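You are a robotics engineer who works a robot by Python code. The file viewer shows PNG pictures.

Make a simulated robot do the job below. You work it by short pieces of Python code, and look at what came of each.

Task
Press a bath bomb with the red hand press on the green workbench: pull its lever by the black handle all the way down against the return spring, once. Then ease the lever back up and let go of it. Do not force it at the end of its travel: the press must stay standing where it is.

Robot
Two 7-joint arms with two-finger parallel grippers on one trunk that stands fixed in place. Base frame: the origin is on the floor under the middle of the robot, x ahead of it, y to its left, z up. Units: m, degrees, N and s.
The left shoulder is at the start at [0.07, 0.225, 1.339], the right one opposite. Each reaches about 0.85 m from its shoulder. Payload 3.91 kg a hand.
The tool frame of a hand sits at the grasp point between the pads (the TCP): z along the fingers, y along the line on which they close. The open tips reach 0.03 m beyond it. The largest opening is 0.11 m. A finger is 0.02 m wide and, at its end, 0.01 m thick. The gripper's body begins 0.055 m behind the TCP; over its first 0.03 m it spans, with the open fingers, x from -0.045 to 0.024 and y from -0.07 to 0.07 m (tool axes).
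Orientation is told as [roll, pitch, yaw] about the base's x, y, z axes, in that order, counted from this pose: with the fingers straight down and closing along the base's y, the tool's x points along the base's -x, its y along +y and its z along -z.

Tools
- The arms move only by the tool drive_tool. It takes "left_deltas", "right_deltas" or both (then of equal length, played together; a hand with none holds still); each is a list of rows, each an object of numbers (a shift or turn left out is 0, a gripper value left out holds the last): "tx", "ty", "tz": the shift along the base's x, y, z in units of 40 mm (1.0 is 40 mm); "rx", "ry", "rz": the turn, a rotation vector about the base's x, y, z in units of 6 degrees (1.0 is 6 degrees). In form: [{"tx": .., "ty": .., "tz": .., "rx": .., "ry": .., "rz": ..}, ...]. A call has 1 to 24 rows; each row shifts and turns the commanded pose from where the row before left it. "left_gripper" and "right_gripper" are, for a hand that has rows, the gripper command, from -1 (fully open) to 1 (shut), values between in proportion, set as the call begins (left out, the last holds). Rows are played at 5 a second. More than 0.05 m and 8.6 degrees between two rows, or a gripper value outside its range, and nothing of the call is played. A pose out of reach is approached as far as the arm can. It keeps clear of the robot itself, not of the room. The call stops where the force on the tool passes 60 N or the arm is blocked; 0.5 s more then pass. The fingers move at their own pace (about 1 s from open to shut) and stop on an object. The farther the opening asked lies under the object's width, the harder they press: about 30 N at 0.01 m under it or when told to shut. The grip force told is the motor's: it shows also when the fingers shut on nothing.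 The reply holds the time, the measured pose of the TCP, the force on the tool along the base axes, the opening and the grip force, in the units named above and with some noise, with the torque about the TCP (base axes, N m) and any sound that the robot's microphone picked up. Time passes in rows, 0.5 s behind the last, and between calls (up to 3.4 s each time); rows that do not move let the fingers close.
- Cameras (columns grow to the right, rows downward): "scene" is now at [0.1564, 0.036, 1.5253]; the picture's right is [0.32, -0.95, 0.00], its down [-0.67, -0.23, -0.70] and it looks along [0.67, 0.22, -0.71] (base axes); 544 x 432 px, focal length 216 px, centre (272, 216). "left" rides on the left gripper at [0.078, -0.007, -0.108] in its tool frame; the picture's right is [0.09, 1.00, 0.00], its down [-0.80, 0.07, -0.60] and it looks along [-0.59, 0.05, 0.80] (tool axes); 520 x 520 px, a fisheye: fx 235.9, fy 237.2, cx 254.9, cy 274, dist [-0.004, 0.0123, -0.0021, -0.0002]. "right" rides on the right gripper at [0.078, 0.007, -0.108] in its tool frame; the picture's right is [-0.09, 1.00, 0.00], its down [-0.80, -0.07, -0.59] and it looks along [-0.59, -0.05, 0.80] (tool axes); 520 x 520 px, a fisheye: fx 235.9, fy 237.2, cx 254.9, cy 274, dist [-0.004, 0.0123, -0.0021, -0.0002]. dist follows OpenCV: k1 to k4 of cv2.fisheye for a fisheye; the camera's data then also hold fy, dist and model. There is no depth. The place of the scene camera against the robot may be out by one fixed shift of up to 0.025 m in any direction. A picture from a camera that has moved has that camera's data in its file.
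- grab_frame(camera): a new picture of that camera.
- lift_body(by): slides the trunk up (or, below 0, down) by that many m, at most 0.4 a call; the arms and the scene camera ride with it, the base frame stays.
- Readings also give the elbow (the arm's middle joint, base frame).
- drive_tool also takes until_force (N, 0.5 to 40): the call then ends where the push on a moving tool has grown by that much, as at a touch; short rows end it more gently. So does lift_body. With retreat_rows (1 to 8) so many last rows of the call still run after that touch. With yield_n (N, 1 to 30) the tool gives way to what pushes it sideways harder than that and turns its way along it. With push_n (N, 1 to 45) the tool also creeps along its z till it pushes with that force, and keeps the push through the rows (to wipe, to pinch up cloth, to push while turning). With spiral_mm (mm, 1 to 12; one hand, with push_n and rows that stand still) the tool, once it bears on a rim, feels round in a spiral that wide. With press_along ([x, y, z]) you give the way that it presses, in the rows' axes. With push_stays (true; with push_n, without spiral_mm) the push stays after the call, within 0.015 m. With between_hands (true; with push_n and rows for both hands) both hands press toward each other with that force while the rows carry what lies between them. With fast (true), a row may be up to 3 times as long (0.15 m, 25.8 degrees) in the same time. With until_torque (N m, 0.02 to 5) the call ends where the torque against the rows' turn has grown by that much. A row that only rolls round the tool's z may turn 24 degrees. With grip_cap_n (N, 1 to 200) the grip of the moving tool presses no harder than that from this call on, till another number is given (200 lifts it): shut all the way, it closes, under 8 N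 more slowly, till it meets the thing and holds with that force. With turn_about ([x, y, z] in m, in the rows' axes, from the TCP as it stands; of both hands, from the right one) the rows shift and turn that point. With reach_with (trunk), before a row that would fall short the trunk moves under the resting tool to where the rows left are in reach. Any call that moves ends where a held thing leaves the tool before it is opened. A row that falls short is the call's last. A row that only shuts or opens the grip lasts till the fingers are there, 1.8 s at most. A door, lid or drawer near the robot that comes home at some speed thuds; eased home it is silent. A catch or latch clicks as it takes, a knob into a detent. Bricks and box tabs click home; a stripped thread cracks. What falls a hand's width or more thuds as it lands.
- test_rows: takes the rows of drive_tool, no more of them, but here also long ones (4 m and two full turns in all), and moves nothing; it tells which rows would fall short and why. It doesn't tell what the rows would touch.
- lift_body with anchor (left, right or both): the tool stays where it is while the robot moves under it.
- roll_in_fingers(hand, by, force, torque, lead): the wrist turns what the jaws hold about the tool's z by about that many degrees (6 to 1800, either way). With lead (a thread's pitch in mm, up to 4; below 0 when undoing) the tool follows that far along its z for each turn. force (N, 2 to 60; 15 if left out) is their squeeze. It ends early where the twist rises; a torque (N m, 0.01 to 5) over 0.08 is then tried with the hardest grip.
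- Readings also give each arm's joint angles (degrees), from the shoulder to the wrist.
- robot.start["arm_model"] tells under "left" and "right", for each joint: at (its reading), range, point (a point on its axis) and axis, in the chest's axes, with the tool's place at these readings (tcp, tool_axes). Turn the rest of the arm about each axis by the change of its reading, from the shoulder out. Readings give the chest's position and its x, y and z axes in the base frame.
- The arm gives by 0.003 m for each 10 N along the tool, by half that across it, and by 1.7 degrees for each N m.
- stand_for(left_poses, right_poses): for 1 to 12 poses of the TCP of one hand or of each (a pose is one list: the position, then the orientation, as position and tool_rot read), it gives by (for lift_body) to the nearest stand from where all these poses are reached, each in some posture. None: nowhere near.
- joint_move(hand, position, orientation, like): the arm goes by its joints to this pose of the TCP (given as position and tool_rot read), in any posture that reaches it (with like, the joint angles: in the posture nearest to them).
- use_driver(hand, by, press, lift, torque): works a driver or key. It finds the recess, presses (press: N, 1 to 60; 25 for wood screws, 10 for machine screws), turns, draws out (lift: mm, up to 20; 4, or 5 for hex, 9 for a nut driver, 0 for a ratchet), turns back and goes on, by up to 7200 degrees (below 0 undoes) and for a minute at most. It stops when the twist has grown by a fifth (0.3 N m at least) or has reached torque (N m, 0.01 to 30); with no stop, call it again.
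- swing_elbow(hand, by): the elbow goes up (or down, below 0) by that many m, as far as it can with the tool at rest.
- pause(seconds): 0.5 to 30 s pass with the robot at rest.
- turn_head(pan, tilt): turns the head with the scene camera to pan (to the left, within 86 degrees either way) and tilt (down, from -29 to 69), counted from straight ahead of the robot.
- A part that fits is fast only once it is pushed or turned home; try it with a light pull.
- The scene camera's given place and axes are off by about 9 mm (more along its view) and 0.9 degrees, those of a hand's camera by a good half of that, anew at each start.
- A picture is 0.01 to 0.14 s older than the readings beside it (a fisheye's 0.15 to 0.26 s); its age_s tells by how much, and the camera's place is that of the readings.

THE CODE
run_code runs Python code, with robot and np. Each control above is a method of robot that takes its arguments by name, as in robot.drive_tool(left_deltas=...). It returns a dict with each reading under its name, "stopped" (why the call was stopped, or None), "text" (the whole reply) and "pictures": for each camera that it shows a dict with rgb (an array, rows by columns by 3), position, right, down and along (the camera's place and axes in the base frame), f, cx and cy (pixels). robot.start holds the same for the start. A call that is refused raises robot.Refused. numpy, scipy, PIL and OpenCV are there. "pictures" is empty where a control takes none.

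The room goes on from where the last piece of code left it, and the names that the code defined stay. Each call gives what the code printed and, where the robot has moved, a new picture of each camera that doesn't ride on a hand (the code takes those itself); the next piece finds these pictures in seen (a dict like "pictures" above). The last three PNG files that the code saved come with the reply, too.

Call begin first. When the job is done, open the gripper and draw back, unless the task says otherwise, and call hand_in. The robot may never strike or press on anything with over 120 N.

Request:
begin()

```text
The code runs in /workdir/runs/start0.
clock: 0.0
left_position: [0.3096, 0.3203, 1.3139]
left_tool_rot: [-0.1, 0.1, 0.0]
left_ft_force: [-0.3, 0.6, -0.1]
left_moment: [0.0, 0.03, 0.0]
left_grip_width: 0.1103
left_gripper_force: 0.0
left_joint angles: [18.0, 138.9, 12.6, 129.1, -78.3, 56.3, 132.9]
left_elbow: [0.0178, 0.4202, 1.5628]
right_position: [0.3736, -0.0314, 1.3387]
right_tool_rot: [0.0, 0.0, 0.0]
right_ft_force: [-0.2, -0.7, -0.3]
right_moment: [0.04, 0.01, -0.04]
right_grip_width: 0.1098
right_gripper_force: 0.1
right_joint angles: [146.0, 18.4, -103.1, 103.9, -83.7, 52.5, 172.2]
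right_elbow: [0.2357, -0.3034, 1.577]
trunk travel left (down, up): [-0.834, 0.106]
chest position: [0.0031, 0.002, 1.3379]
chest axes: [[1.0, 0.0, -0.0026], [0.0, 1.0, -0.0011], [0.0026, 0.0011, 1.0]]
head pan, tilt: [18.5, 45.0]
at 0 s; pictures: scene
```

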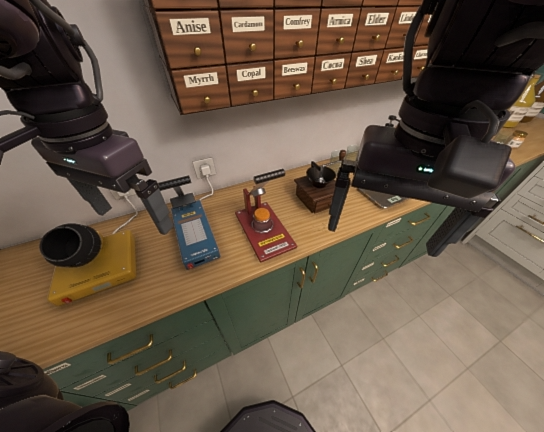

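```python
from PIL import Image
import cv2, json
print(robot.start.keys())
p=robot.start['pictures']
print(p.keys())
sc=p['scene']
print({k:v for k,v in sc.items() if k!='rgb'})
im=Image.fromarray(sc['rgb'])
im.crop((200,140,340,280)).resize((980,980),Image.LANCZOS).save('a.png')
l=robot.grab_frame(camera='left'); r=robot.grab_frame(camera='right')
print(l.keys())
print(l['text'])
Image.fromarray(l['pictures']['left']['rgb']).resize((1040,1040),Image.LANCZOS).save('l.png')
Image.fromarray(r['pictures']['right']['rgb']).resize((1040,1040),Image.LANCZOS).save('r.png')
print({k:v for k,v in l['pictures']['left'].items() if k!='rgb'})
print(robot.start['arm_model'])
```

```text
dict_keys(['stopped', 'text', 'clock', 'left_position', 'left_tool_rot', 'left_ft_force', 'left_moment', 'left_grip_width', 'left_gripper_force', 'left_joint angles', 'left_elbow', 'right_position', 'right_tool_rot', 'right_ft_force', 'right_moment', 'right_grip_width', 'right_gripper_force', 'right_joint angles', 'right_elbow', 'trunk travel left (down, up)', 'chest position', 'chest axes', 'head pan, tilt', 'pictures', 'arm_model'])
dict_keys(['scene', 'right', 'left'])
{'position': array([0.1564, 0.036 , 1.5253]), 'right': array([ 3.176e-01, -9.482e-01,  3.000e-04]), 'down': array([-0.6725, -0.2255, -0.7049]), 'along': array([ 0.6684,  0.2237, -0.7093]), 'f': 216.4, 'cx': 272.0, 'cy': 216.0, 'age_s': 0.016}
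dict_keys(['stopped', 'text', 'taken', 'pictures'])
taken
{'position': array([0.2316, 0.3125, 1.4224]), 'right': array([-8.600e-02,  9.963e-01, -2.000e-04]), 'down': array([0.802 , 0.0694, 0.5934]), 'along': array([ 0.5912,  0.051 , -0.8049]), 'f': 235.9, 'cx': 254.9, 'cy': 274.0, 'fy': 237.2, 'dist': array([-0.004 ,  0.0123, -0.0021, -0.0002]), 'model': 'fisheye', 'age_s': 0.158}
{'left': {'at': [18.03, 138.9, 12.63, 129.1, -78.28, 56.33, 132.88], 'range': [[-66.0, 170.0], [-23.0, 147.0], [-147.0, 147.0], [2.0, 144.0], [-84.0, 84.0], [-115.0, 115.0], [-172.0, 172.0]], 'point': [[0.0665, 0.1535, 0.0005], [0.0665, 0.2235, 0.0006], [0.0454, 0.2826, 0.0651], [0.0137, 0.4171, 0.2245], [0.2585, 0.2707, 0.2098], [0.3012, 0.3164, 0.1685], [0.3014, 0.3165, 0.1135]], 'axis': [[0.0, -1.0, -0.0011], [0.9501, -0.0004, 0.3119], [0.2351, -0.6565, -0.7168], [0.4079, 0.736, -0.5403], [-0.374, -0.4052, -0.8342], [-0.7327, 0.6806, -0.0021], [-0.004, -0.0012, 1.0]], 'slides': [False, False, False, False, False, False, False], 'tcp': [0.3019, 0.3167, -0.0215], 'tool_axes': [[-1.0, 0.0002, -0.004], [0.0002, 1.0, 0.0012], [0.004, 0.0012, -1.0]]}, 'right': {'at': [146.03, 18.35, -103.06, 103.91, -83.69, 52.51, 172.25], 'range': [[-66.0, 170.0], [-23.0, 147.0], [-147.0, 147.0], [2.0, 144.0], [-84.0, 84.0], [-115.0, 115.0], [-172.0, 172.0]], 'point': [[0.0665, -0.1565, 0.0002], [0.0665, -0.2265, 0.0001], [0.1141, -0.2549, 0.071], [0.2322, -0.3028, 0.2391], [0.3072, -0.0271, 0.2371], [0.3664, -0.035, 0.1917], [0.3666, -0.0348, 0.1367]], 'axis': [[0.0, -1.0, -0.0011], [0.8307, 0.0006, -0.5567], [0.5284, -0.3157, 0.7881], [-0.7696, 0.2138, 0.6016], [0.599, -0.0843, 0.7963], [0.135, 0.9908, 0.0034], [0.0051, 0.0027, -1.0]], 'slides': [False, False, False, False, False, False, False], 'tcp': [0.3673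, -0.0345, 0.0017], 'tool_axes': [[-1.0, 0.0001, -0.0051], [0.0001, 1.0, 0.0027], [0.0051, 0.0027, -1.0]]}}
at 0 s; pictures: a.png, l.png, r.png
```

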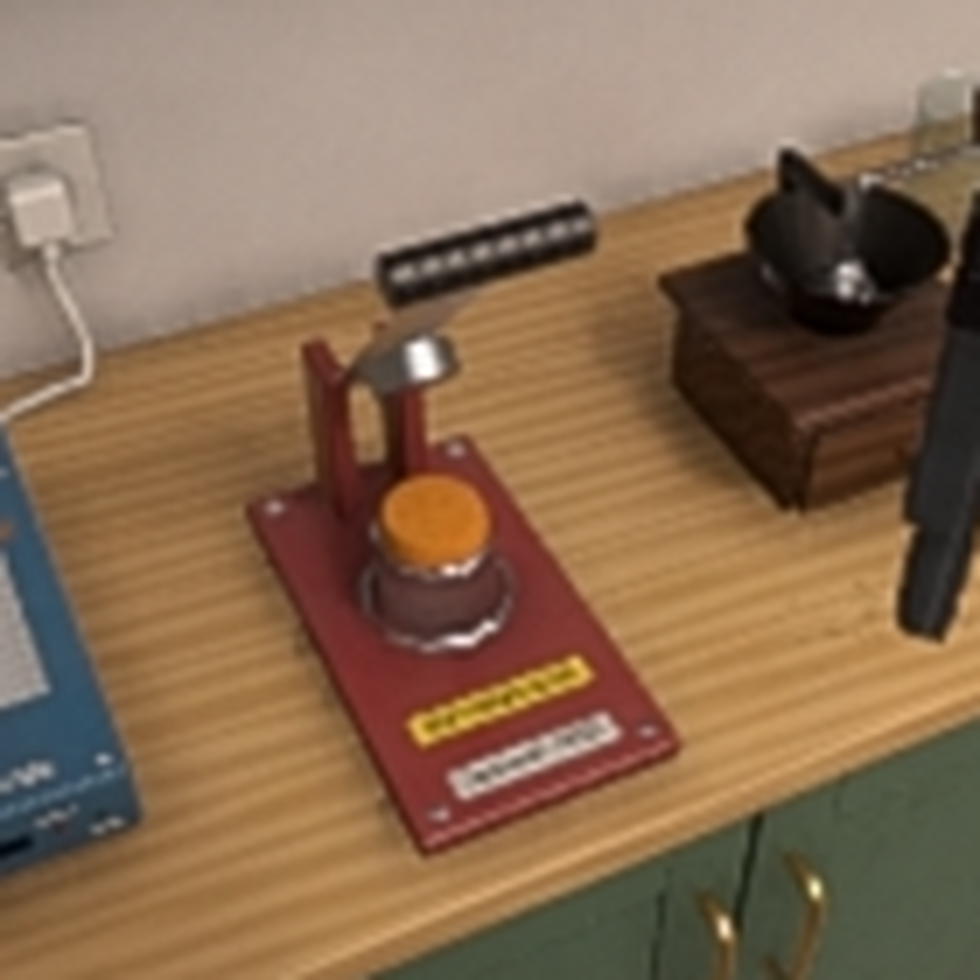

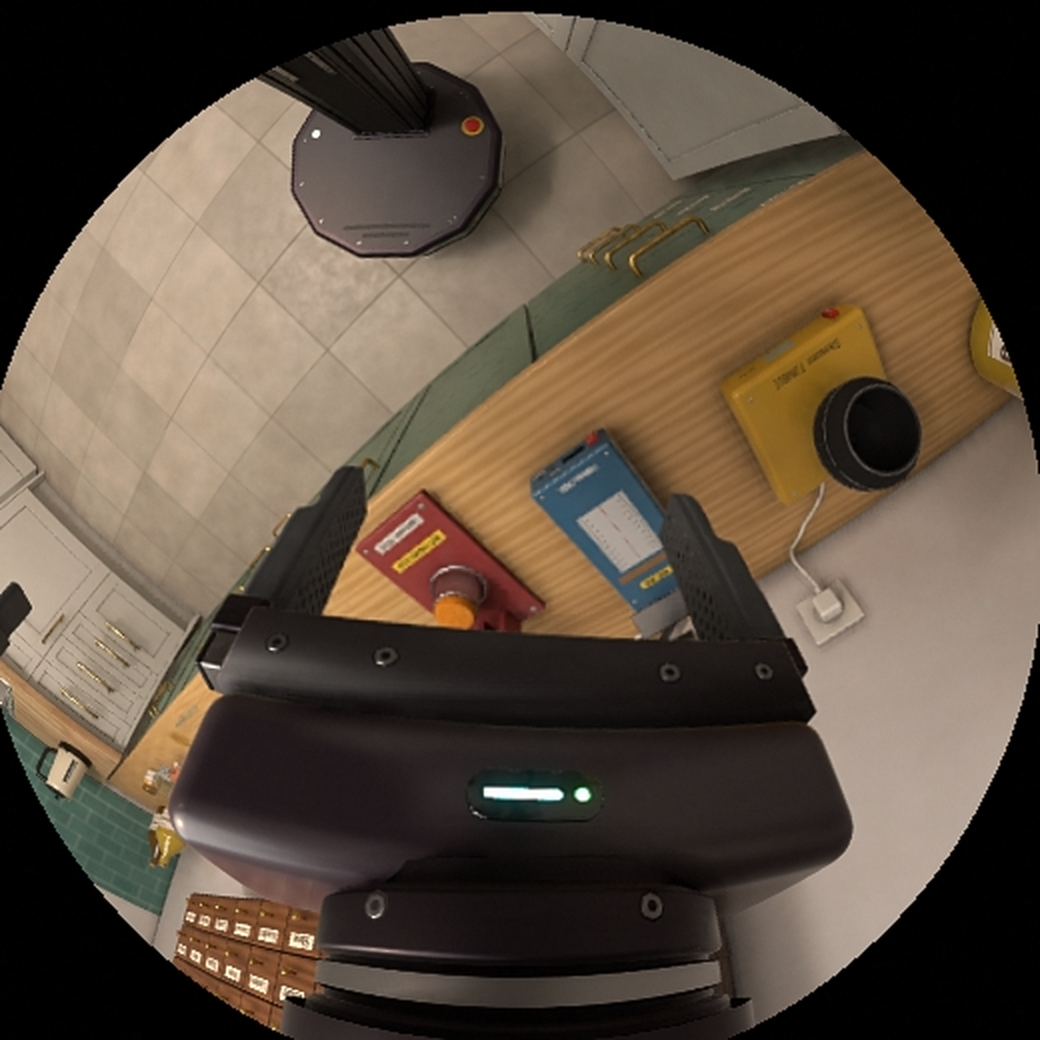

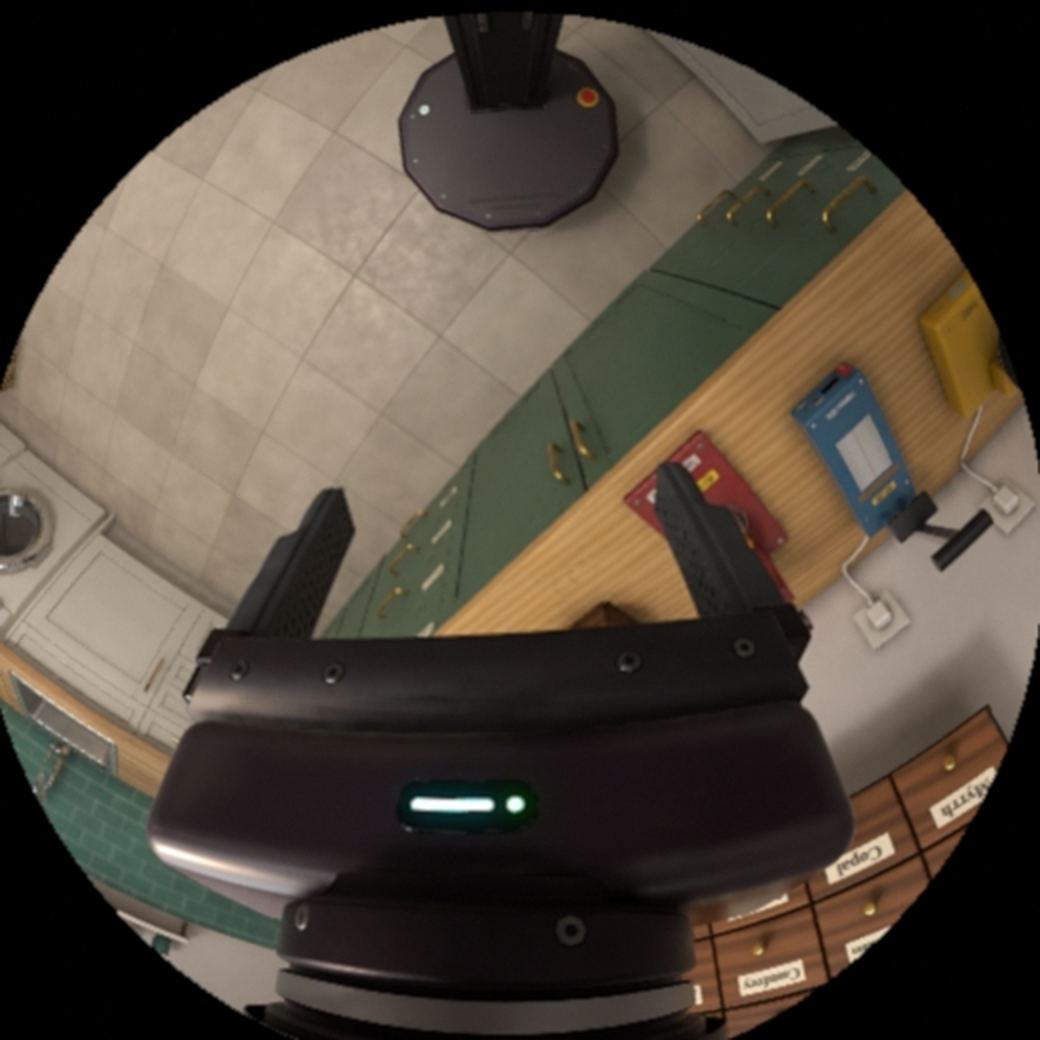

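```python
from scipy.spatial.transform import Rotation as Rot
def ray(c,u,v):
    if c.get('model')=='fisheye':
        K=np.array([[c['f'],0,c['cx']],[0,c['fy'],c['cy']],[0,0,1.]])
        x=(u-c['cx'])/c['f']; y=(v-c['cy'])/c['fy']; rd=np.hypot(x,y); th=rd; k=c['dist']
        for i in range(20):
            th=rd/(1+k[0]*th**2+k[1]*th**4+k[2]*th**6+k[3]*th**8)
        d=np.array([x/rd*np.sin(th),y/rd*np.sin(th),np.cos(th)])
    else:
        d=np.array([(u-c['cx'])/c['f'],(v-c['cy'])/c['f'],1.])
    w=d[0]*np.array(c['right'])+d[1]*np.array(c['down'])+d[2]*np.array(c['along'])
    return np.array(c['position']),w/np.linalg.norm(w)
def proj(c,P):
    q=np.array(P)-c['position']; d=np.array([q@c['right'],q@c['down'],q@c['along']])
    if c.get('model')=='fisheye':
        r=np.hypot(d[0],d[1]); th=np.arctan2(r,d[2]); k=c['dist']
        rd=th*(1+k[0]*th**2+k[1]*th**4+k[2]*th**6+k[3]*th**8)
        return np.array([c['cx']+c['f']*rd*d[0]/r,c['cy']+c['fy']*rd*d[1]/r])
    return np.array([c['cx']+c['f']*d[0]/d[2],c['cy']+c['f']*d[1]/d[2]])
def tri(obs):
    A=np.zeros((3,3));b=np.zeros(3);rs=[]
    for c,u,v in obs:
        o,d=ray(c,u,v);M=np.eye(3)-np.outer(d,d);A+=M;b+=M@o;rs.append((o,M))
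    P=np.linalg.solve(A,b)
    return P.round(4),[round(float(np.linalg.norm(M@(P-o))),4) for o,M in rs]
def onz(c,u,v,z):
    o,d=ray(c,u,v); return (o+d*(z-o[2])/d[2]).round(4)
L0=l['pictures']['left'];R0=r['pictures']['right'];S0=sc
print(tri([(S0,260.7,261.4),(L0,211,245),(R0,350,215.5)]))
print(tri([(S0,297.4,246),(L0,178,273),(R0,312.5,249)]))
print(tri([(S0,235.4,212.1),(L0,273,303),(R0,394,270.5)]))
for z in [0.95,1.0,1.05,1.1,1.15,1.2]:
    print(z,onz(S0,255,180,z),onz(S0,284,172,z))
```

```text
(array([0.5532, 0.217 , 0.8601]), [0.0055, 0.0036, 0.0043])
(array([0.6589, 0.1102, 0.8592]), [0.0078, 0.0038, 0.0066])
(array([0.7565, 0.4148, 0.8592]), [0.0069, 0.0027, 0.0044])
0.95 [0.8903 0.3622 0.95  ] [0.9927 0.2566 0.95  ]
1.0 [0.8266 0.3339 1.    ] [0.92   0.2374 1.    ]
1.05 [0.7628 0.3055 1.05  ] [0.8474 0.2182 1.05  ]
1.1 [0.699  0.2771 1.1   ] [0.7747 0.199  1.1   ]
1.15 [0.6352 0.2488 1.15  ] [0.702  0.1799 1.15  ]
1.2 [0.5714 0.2204 1.2   ] [0.6293 0.1607 1.2   ]
at 0 s; pictures: none, as the robot has not moved
```

```python
print('cab',tri([(S0,183,114),(R0,495,353)]))
print('socket',tri([(S0,205,170),(R0,440,308)]))
print('blue handle',tri([(S0,190,179),(R0,470,281)]))
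Image.fromarray(S0['rgb']).resize((1632,1296),Image.LANCZOS).save('a.png')
```

```text
cab (array([0.6479, 0.4503, 1.3075]), [0.0008, 0.0008])
socket (array([0.7986, 0.5447, 1.0228]), [0.0012, 0.0012])
blue handle (array([0.5625, 0.4167, 1.1649]), [0.0002, 0.0002])
at 0 s; pictures: a.png
```

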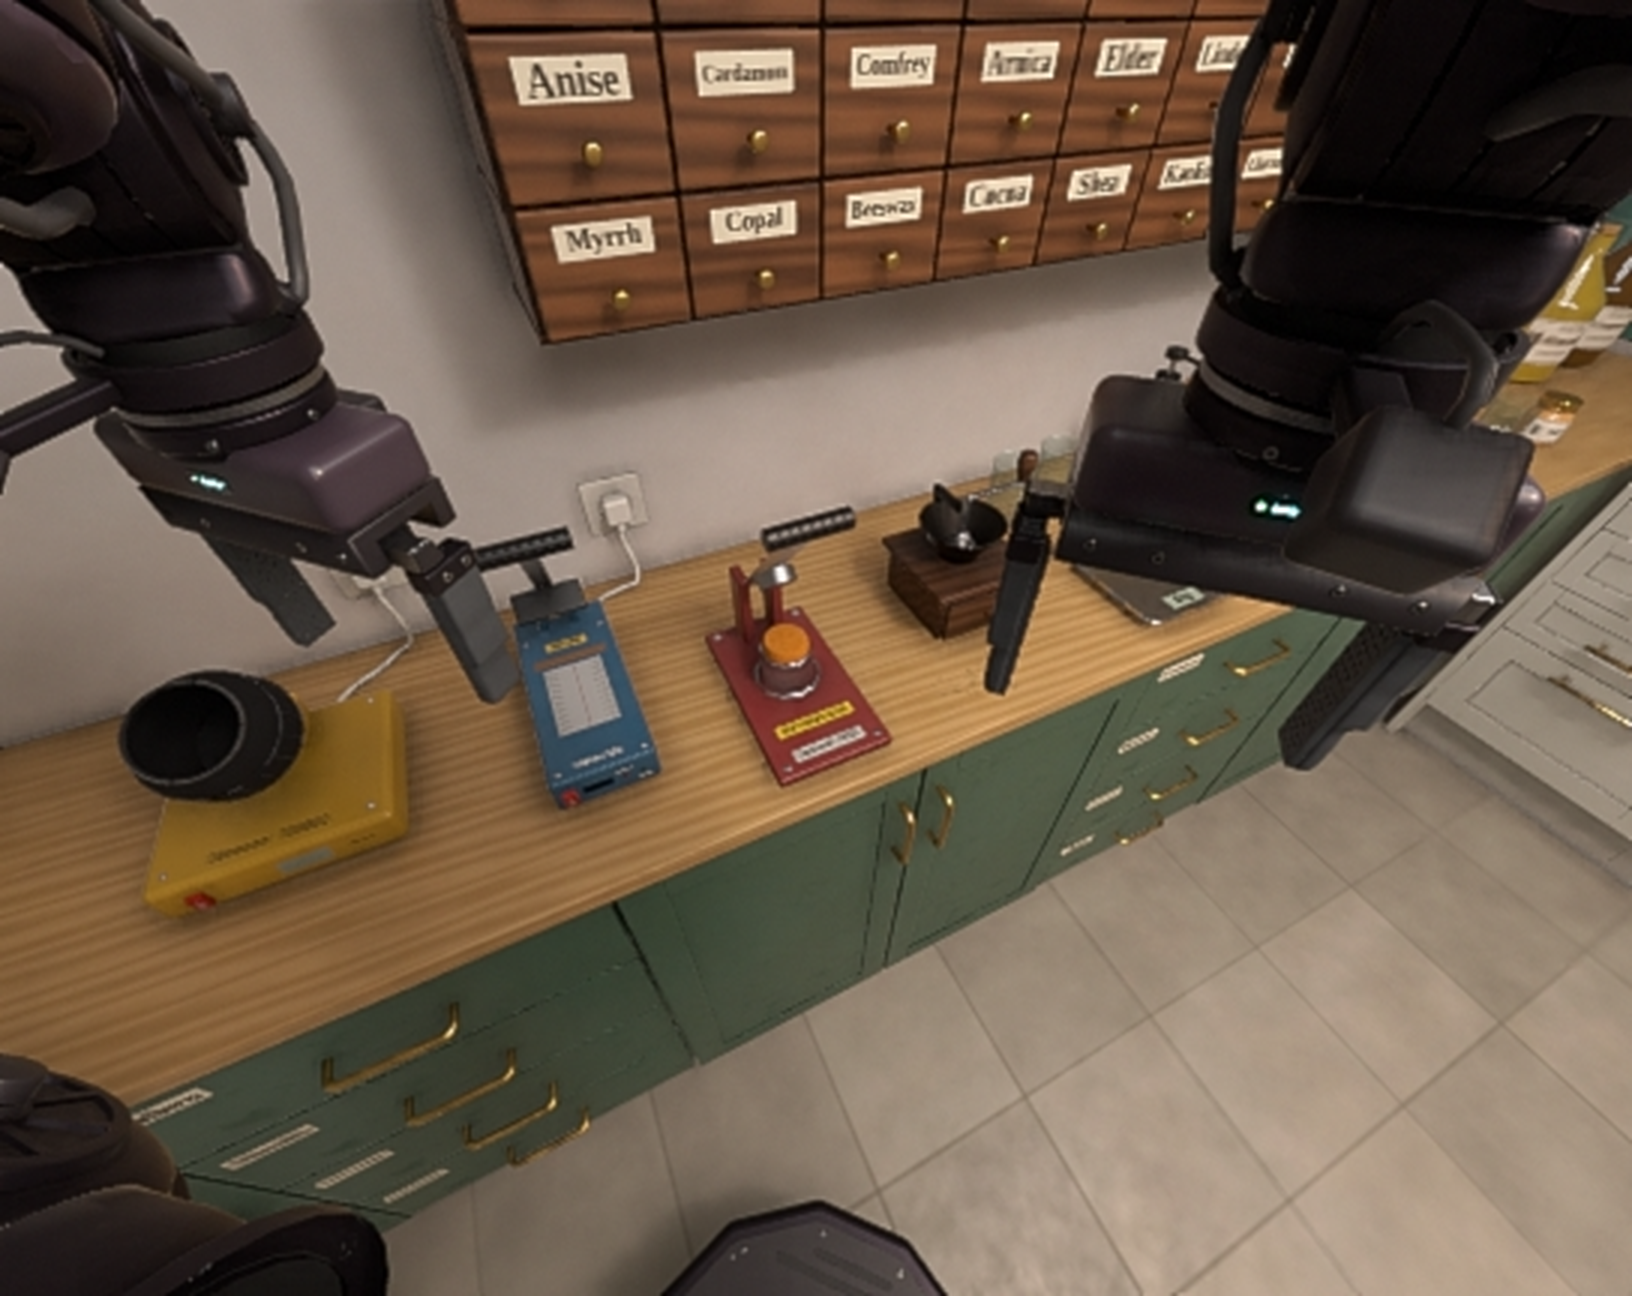

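```python
RZ=np.diag([-1.,1,-1])
def Rof(rpy): return Rot.from_euler('xyz',rpy,degrees=True).as_matrix()@RZ
def rpyof(R): return Rot.from_matrix(R@RZ).as_euler('xyz',degrees=True)
st=dict(robot.start)
def upd(x):
    global st
    for k,v in x.items():
        st[k]=v
    return x
def rows_to(p0,R0_,p1,R1,step=0.03,ang=6,n=None):
    dp=np.array(p1)-np.array(p0); rv=Rot.from_matrix(R1@R0_.T).as_rotvec(degrees=True)
    if n is None: n=int(max(1,np.ceil(np.linalg.norm(dp)/step),np.ceil(np.linalg.norm(rv)/ang)))
    return [dict(zip(['tx','ty','tz','rx','ry','rz'],[float(a) for a in list(dp/n/0.04)+list(rv/n/6)])) for i in range(n)]
def plan(h,p,rpy,**k):
    return rows_to(st[h+'_position'],Rof(st[h+'_tool_rot']),p,Rof(rpy),**k)
def show(x,h='right'):
    print('stopped',x['stopped'])
    for k in ['position','tool_rot','ft_force','moment','grip_width','gripper_force','joint angles','elbow']:
        print(' ',k,x[h+'_'+k])
def snap(c,name,s=2):
    p=robot.grab_frame(camera=c)['pictures'][c]
    im=Image.fromarray(p['rgb']); im.resize((im.width*s,im.height*s),Image.LANCZOS).save(name); return p
rows=plan('right',[0.58,-0.05,1.22],[0,-35,60])
print(len(rows)); print(robot.test_rows(right_deltas=rows)['text'])
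```

```text
12
every row is in reach
at 0 s; pictures: scene
```

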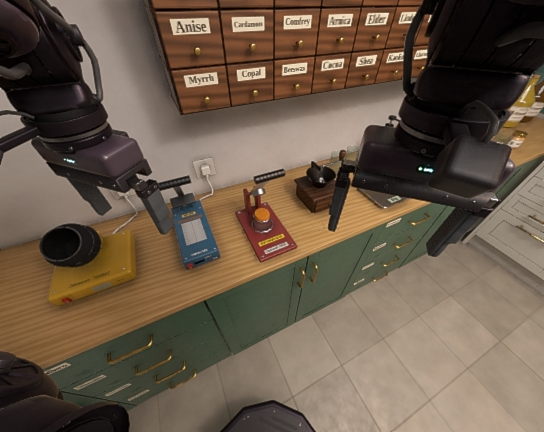

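```python
x=upd(robot.drive_tool(right_deltas=rows)); show(x)
robot.pause(seconds=0.5)
R1=snap('right','r.png')
```

```text
stopped None
  position [0.5809, -0.0521, 1.216]
  tool_rot [0.3, -35.1, 60.1]
  ft_force [0.2, 0.2, -0.2]
  moment [-0.01, 0.01, -0.01]
  grip_width 0.1098
  gripper_force 0.1
  joint angles [125.7, 34.4, -122.7, 97.2, -36.8, 23.3, 104.7]
  elbow [0.2859, -0.3791, 1.4806]
at 3 s; pictures: scene, r.png
```

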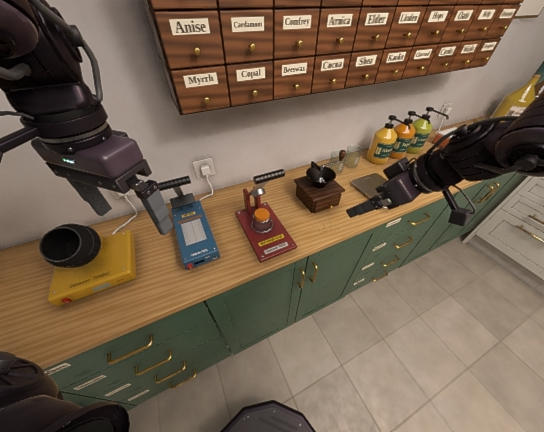

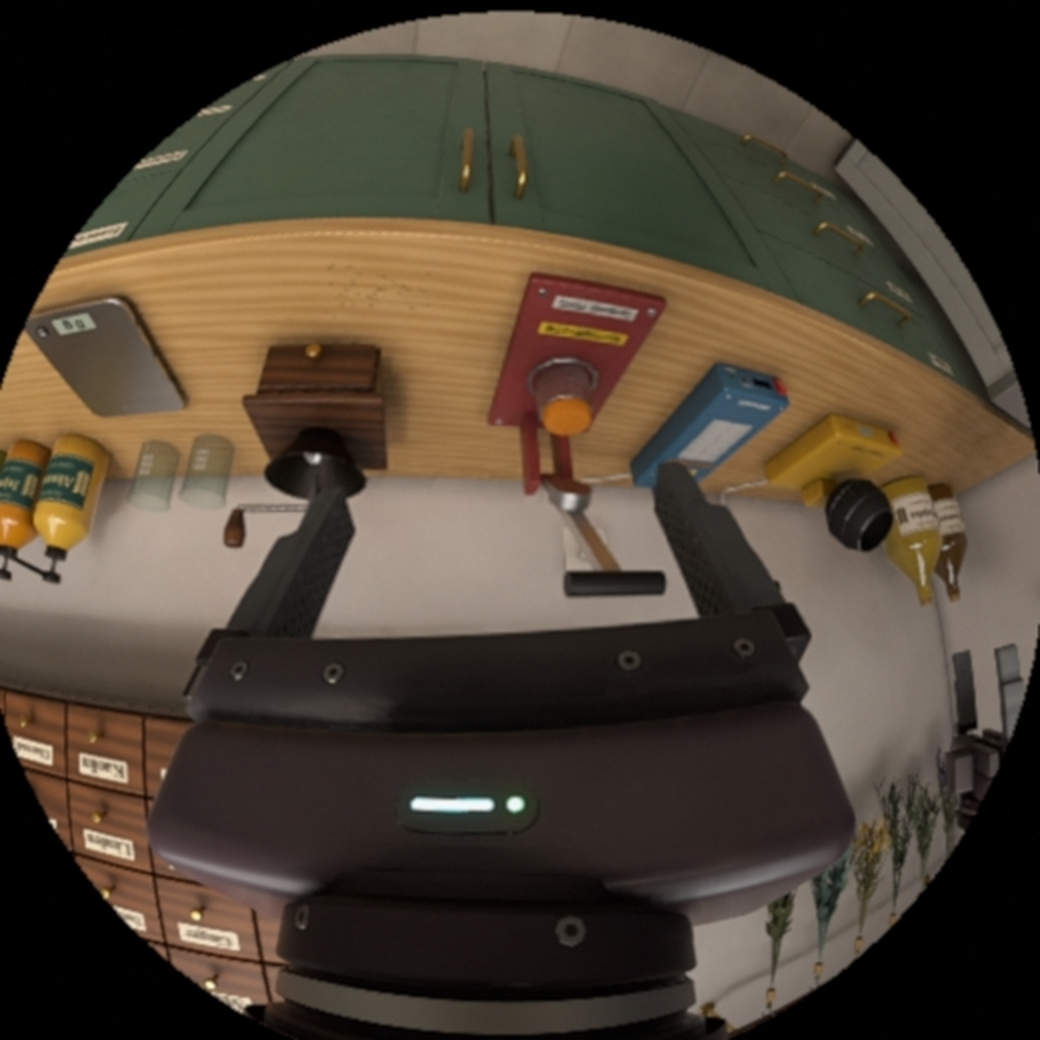

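```python
def crop(c,box,name,s=6,flip=False,grid=True):
    from PIL import ImageDraw
    im=Image.fromarray(c['rgb']).crop(box); im=im.resize((im.width*s,im.height*s),Image.LANCZOS)
    if flip: im=im.rotate(180)
    im.save(name)
print(tri([(S0,255,180.3),(R1,332,291.5)]))
print(tri([(S0,284.5,172),(R1,283,292)]))
print(tri([(S0,260.7,261.4),(L0,211,245),(R0,350,215.5),(R1,332.5,149)]))
print(tri([(S0,297.4,246),(L0,178,273),(R0,312.5,249),(R1,265,137)]))
crop(R1,(210,120,380,310),'a.png',6,True)
```

```text
(array([0.6101, 0.2374, 1.1705]), [0.0015, 0.0015])
(array([0.6729, 0.1705, 1.1714]), [0.0009, 0.0009])
(array([0.5435, 0.2152, 0.8785]), [0.0084, 0.0073, 0.0026, 0.0049])
(array([0.6477, 0.1118, 0.8763]), [0.0106, 0.0071, 0.0042, 0.0058])
at 3 s; pictures: a.png
```

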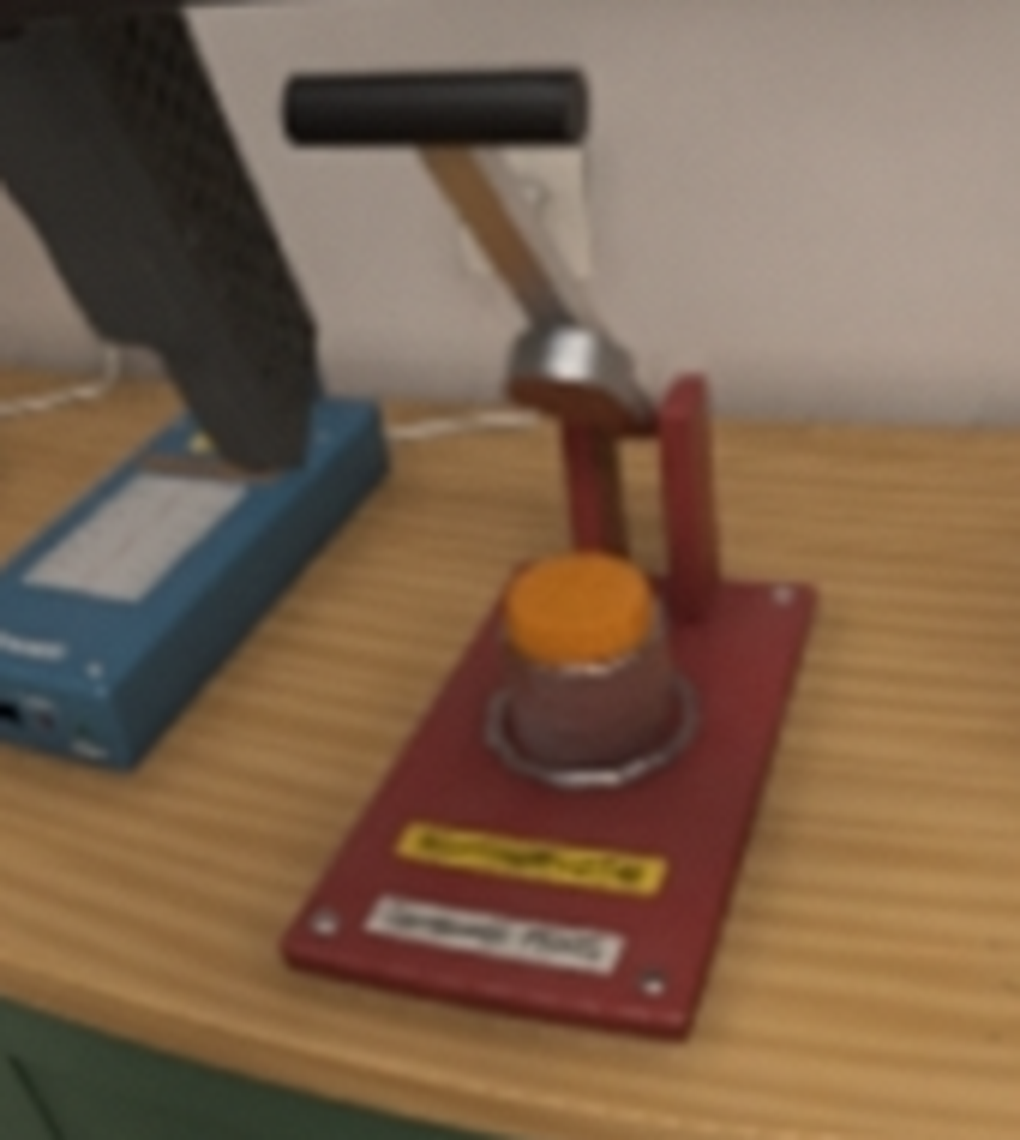

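```python
print('bowl',tri([(S0,321,174),(R1,157,236)]))
print('knob',tri([(S0,342.5,154),(R1,117,264)]))
print('box fl top',tri([(S0,314.3,199.7),(R1,191,198)]))
rows=plan('right',[0.735,0.03,1.17],[0,-48,95])
print(len(rows)); print(robot.test_rows(right_deltas=rows)['text'])
```

```text
bowl (array([0.913 , 0.0821, 1.0251]), [0.0024, 0.0024])
knob (array([0.967 , 0.0201, 1.0939]), [0.0047, 0.0047])
box fl top (array([0.8052, 0.0819, 0.9793]), [0.0008, 0.0008])
7
right hand would fall short: row 7 (row 7: joint 4 at its end (1 is at the shoulder); short by 0.019 m and 4.0 degrees; no clear posture reaches the last pose from here; it does with the tool turned by [2.0, -20.0, -22.0] degrees about the base axes; with reach_with the robot looks for a place from which the rows are in reach)
at 3 s; pictures: scene
```

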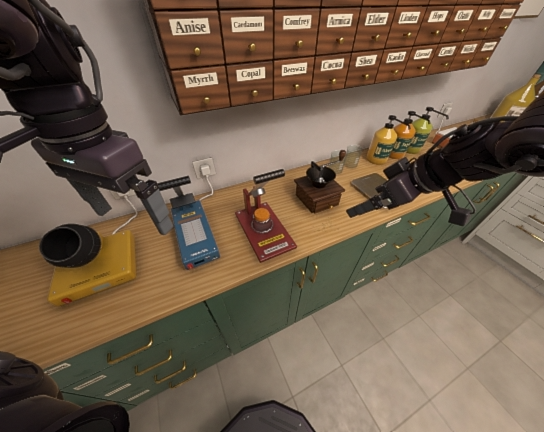

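```python
rows=plan('right',[0.715,0.03,1.17],[0,-55,80])
t=robot.test_rows(right_deltas=rows)['text'];print(t)
if 'every row' in t:
    x=upd(robot.drive_tool(right_deltas=rows)); show(x)
    robot.pause(seconds=0.5)
    R2=snap('right','r.png')
```

```text
every row is in reach
stopped None
  position [0.7134, 0.0315, 1.1722]
  tool_rot [0.2, -54.8, 79.6]
  ft_force [-0.3, -0.8, 0.8]
  moment [0.0, 0.01, -0.01]
  grip_width 0.1098
  gripper_force 0.0
  joint angles [97.7, 12.2, -117.1, 46.0, -14.1, 49.3, 85.2]
  elbow [0.3683, -0.2682, 1.3686]
at 6 s; pictures: scene, r.png
```

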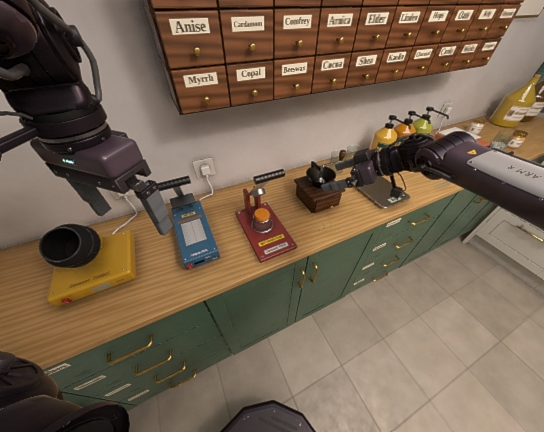

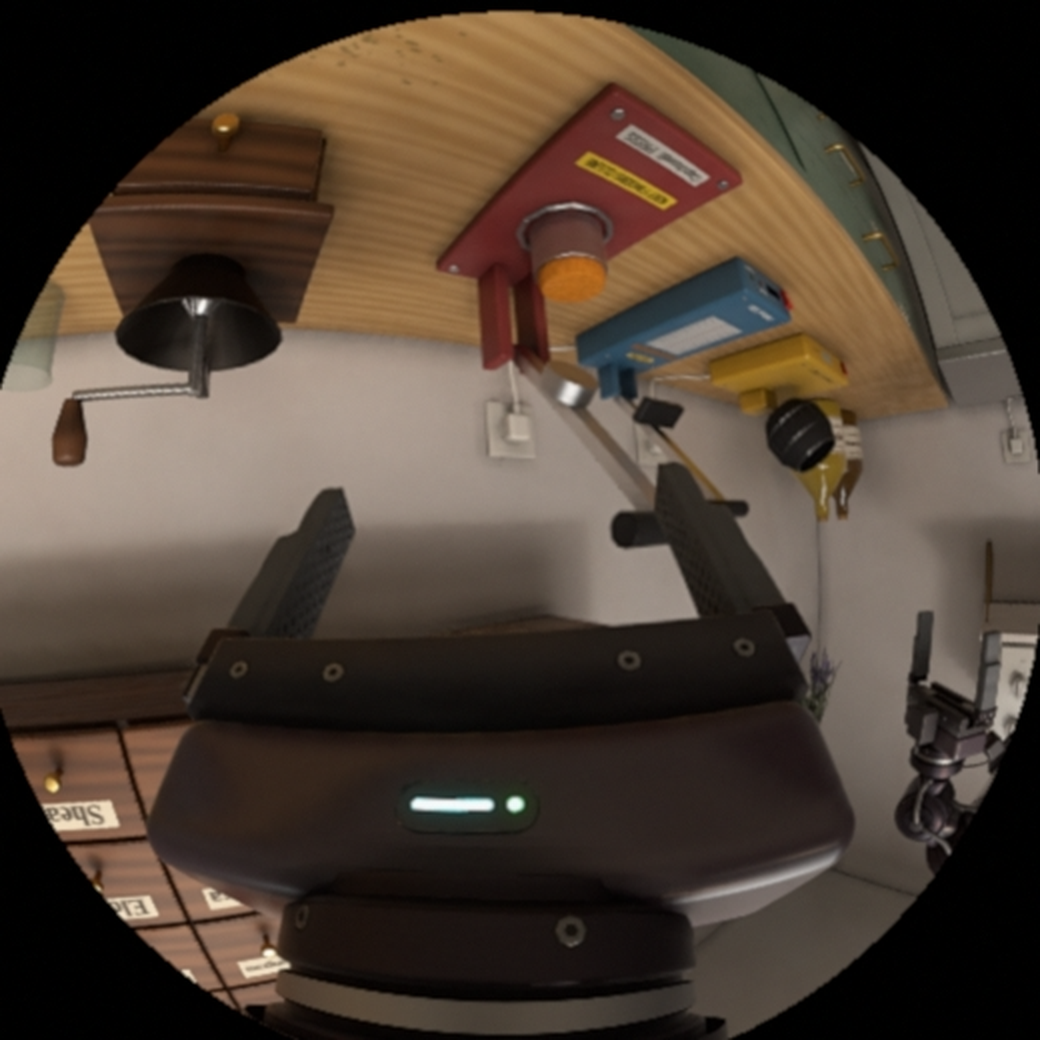

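```python
crop(R2,(205,30,385,290),'a.png',5,True)
crop(R2,(225,115,325,225),'b.png',10,True)
print('screw FR',tri([(R1,271.2,145.8),(R2,309,57.5)]))
print('screw FL',tri([(R1,326,156.5),(R2,362,92.5)]))
print('screw RR',tri([(R1,249.6,210.7),(R2,227,134.5)]))
print('handle R end',tri([(R1,284.5,292.2),(R2,313,265)]))
```

```text
screw FR (array([0.6435, 0.1303, 0.9017]), [0.003, 0.003])
screw FL (array([0.5603, 0.2123, 0.9041]), [0.0014, 0.0014])
screw RR (array([0.8082, 0.2909, 0.9034]), [0.0025, 0.0025])
handle R end (array([0.677 , 0.1826, 1.1704]), [0.0009, 0.0009])
at 6 s; pictures: a.png, b.png
```

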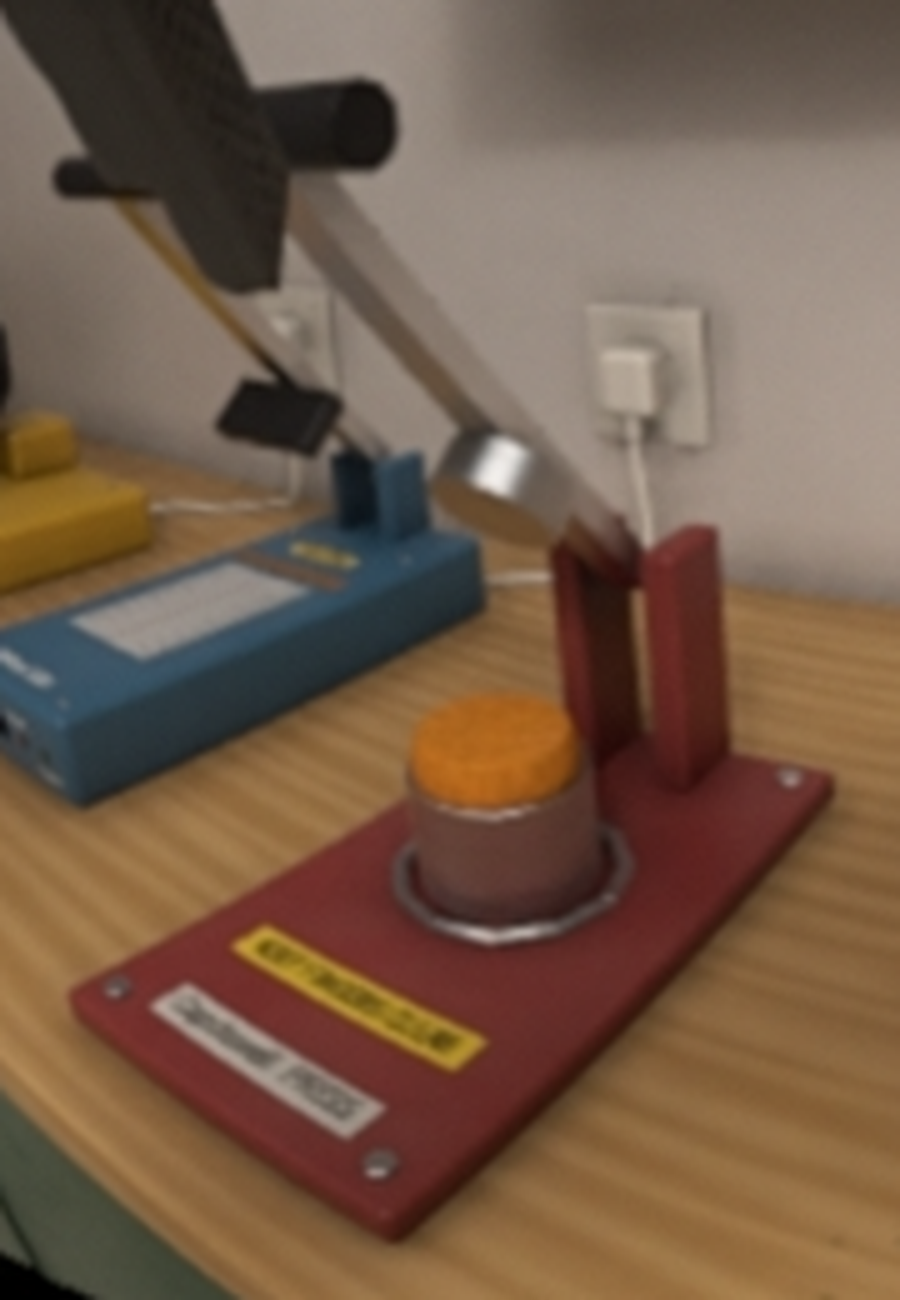

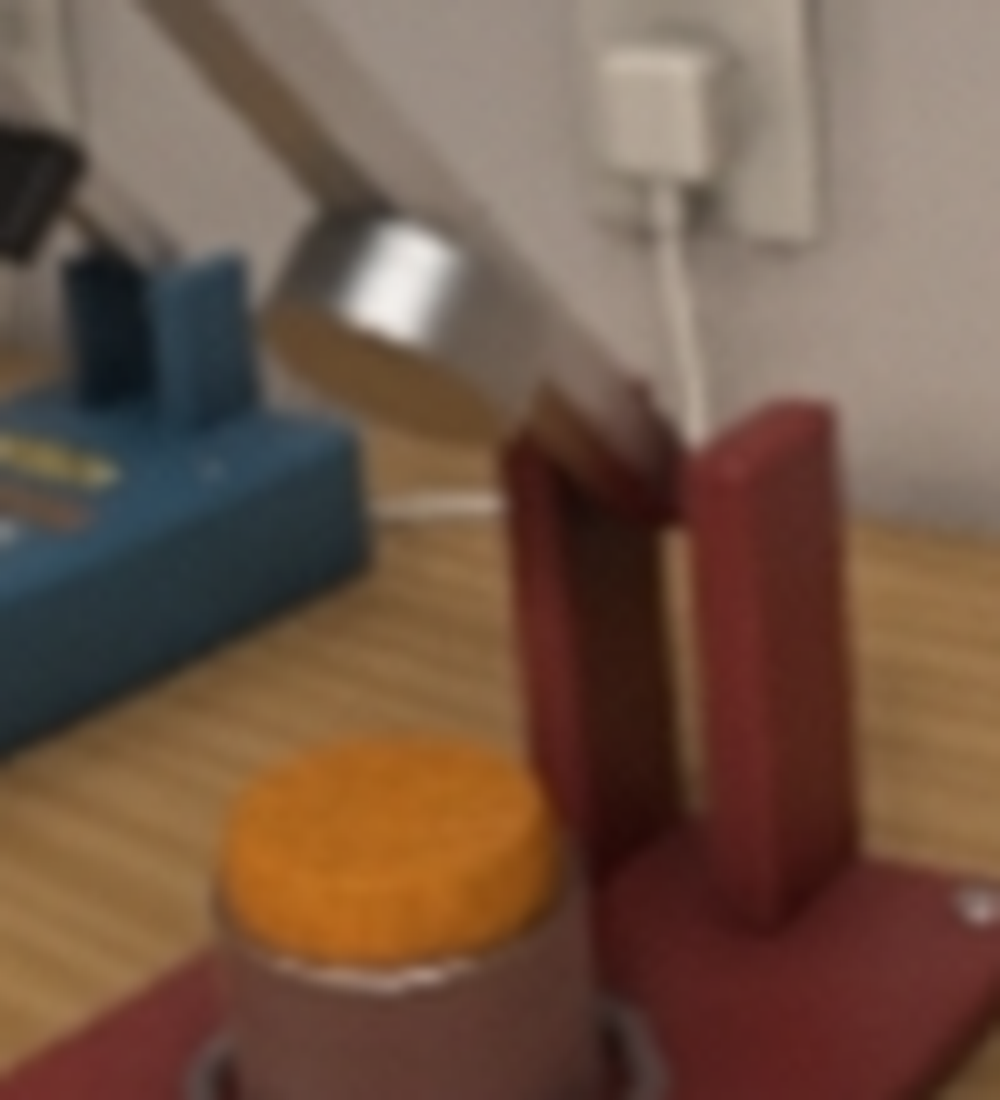

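```python
rows=plan('left',[0.43,0.31,1.17],[0,-50,-8])
t=robot.test_rows(left_deltas=rows)['text'];print(t)
if 'every row' in t:
    x=upd(robot.drive_tool(left_deltas=rows)); show(x,'left')
    robot.pause(seconds=0.5)
    L1=snap('left','l.png')
```

```text
left hand would fall short: row 7 (row 7: joint 4 at its end (1 is at the shoulder); short by 0.014 m and 4.0 degrees; another posture of the arm reaches the last pose; with reach_with the robot looks for a place from which the rows are in reach)
at 6 s; pictures: scene
```

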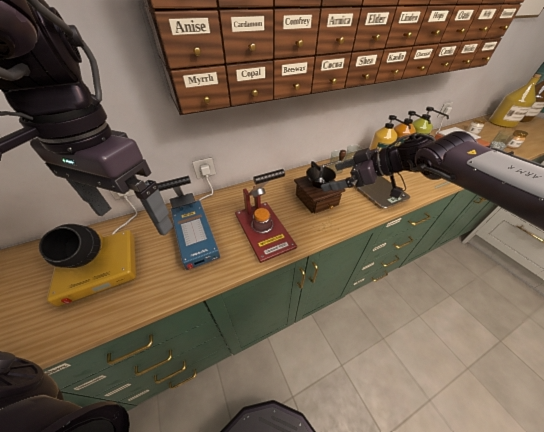

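```python
print('blue handle L end',tri([(R0,494,258),(R2,373,254)]))
for p,o in [([0.45,0.31,1.17],[0,-42,-8]),([0.44,0.32,1.18],[0,-35,-10]),([0.45,0.30,1.15],[0,-45,-5])]:
    print(p,o,robot.test_rows(left_deltas=plan('left',p,o))['text'])
```

```text
blue handle L end (array([0.5149, 0.4938, 1.1542]), [0.0005, 0.0005])
[0.45, 0.31, 1.17] [0, -42, -8] every row is in reach
[0.44, 0.32, 1.18] [0, -35, -10] every row is in reach
[0.45, 0.3, 1.15] [0, -45, -5] every row is in reach
at 6 s; pictures: scene
```

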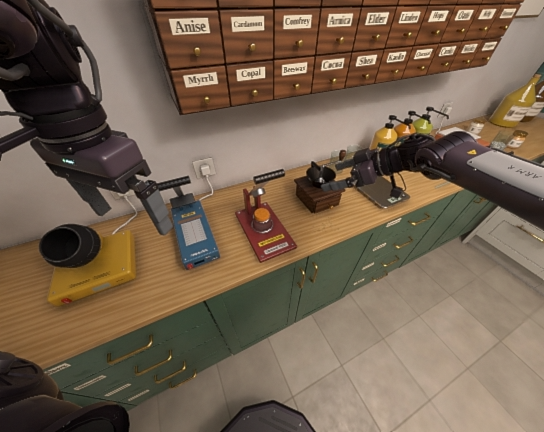

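```python
x=upd(robot.drive_tool(left_deltas=plan('left',[0.45,0.31,1.17],[0,-42,-8]))); show(x,'left')
robot.pause(seconds=0.5)
L1=snap('left','l.png')
```

```text
stopped None
  position [0.4501, 0.3075, 1.1727]
  tool_rot [-0.4, -41.8, -7.6]
  ft_force [-1.0, -0.5, 0.7]
  moment [0.02, 0.03, -0.02]
  grip_width 0.1103
  gripper_force 0.0
  joint angles [20.1, 109.5, -19.3, 139.0, -43.3, -12.2, 126.4]
  elbow [0.0548, 0.5119, 1.4332]
at 9 s; pictures: scene, l.png
```

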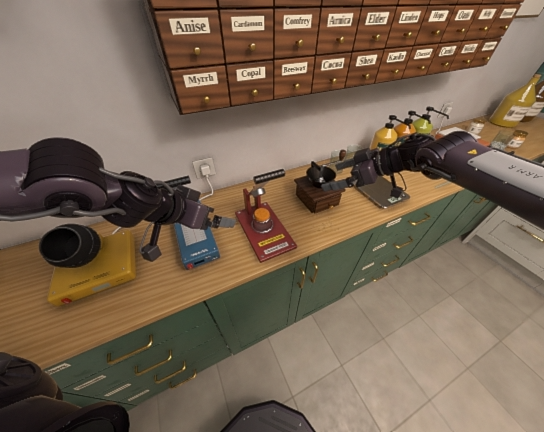

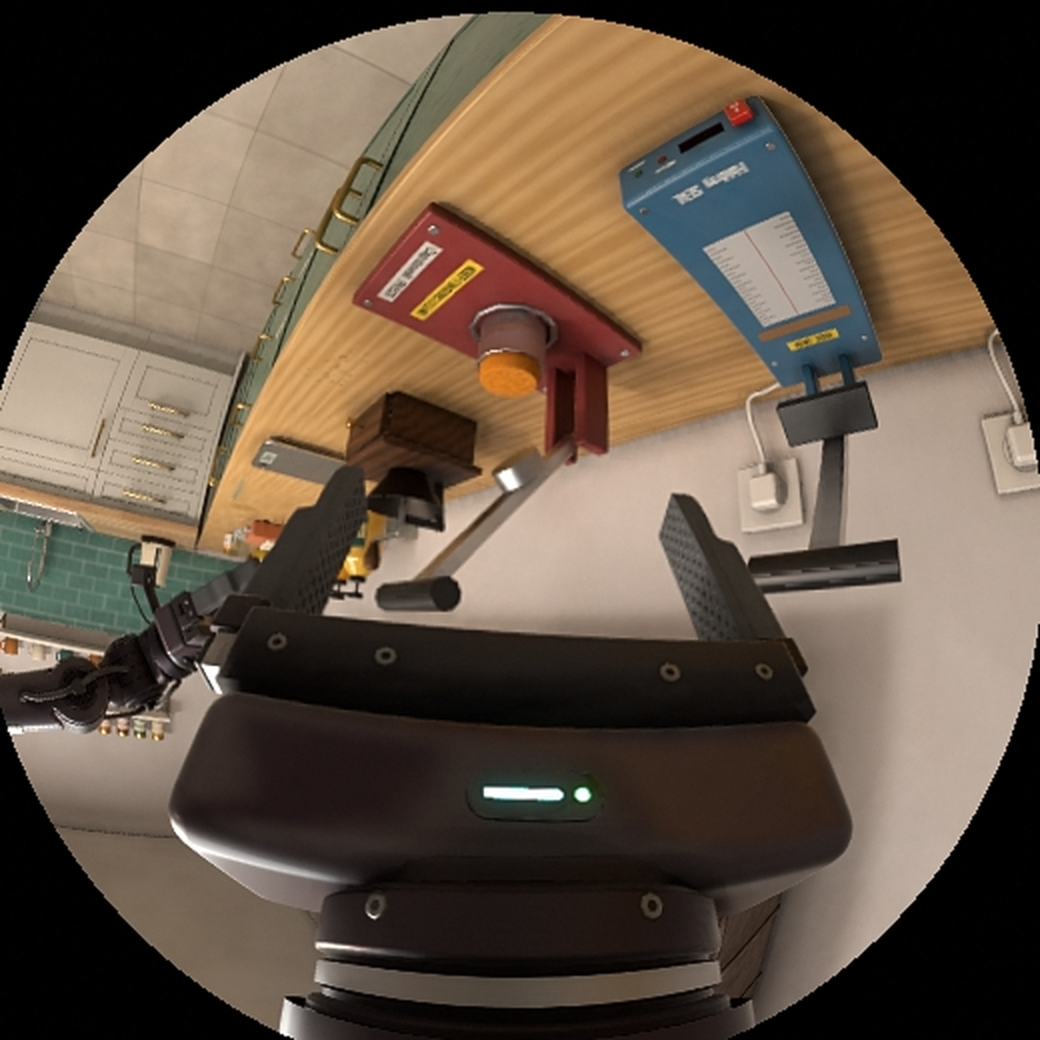

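```python
crop(L1,(170,95,330,315),'a.png',6,False)
crop(L1,(235,160,325,250),'b.png',11,False)
crop(L0,(170,235,290,325),'c.png',8,False)
```

```text
at 9 s; pictures: a.png, b.png, c.png
```

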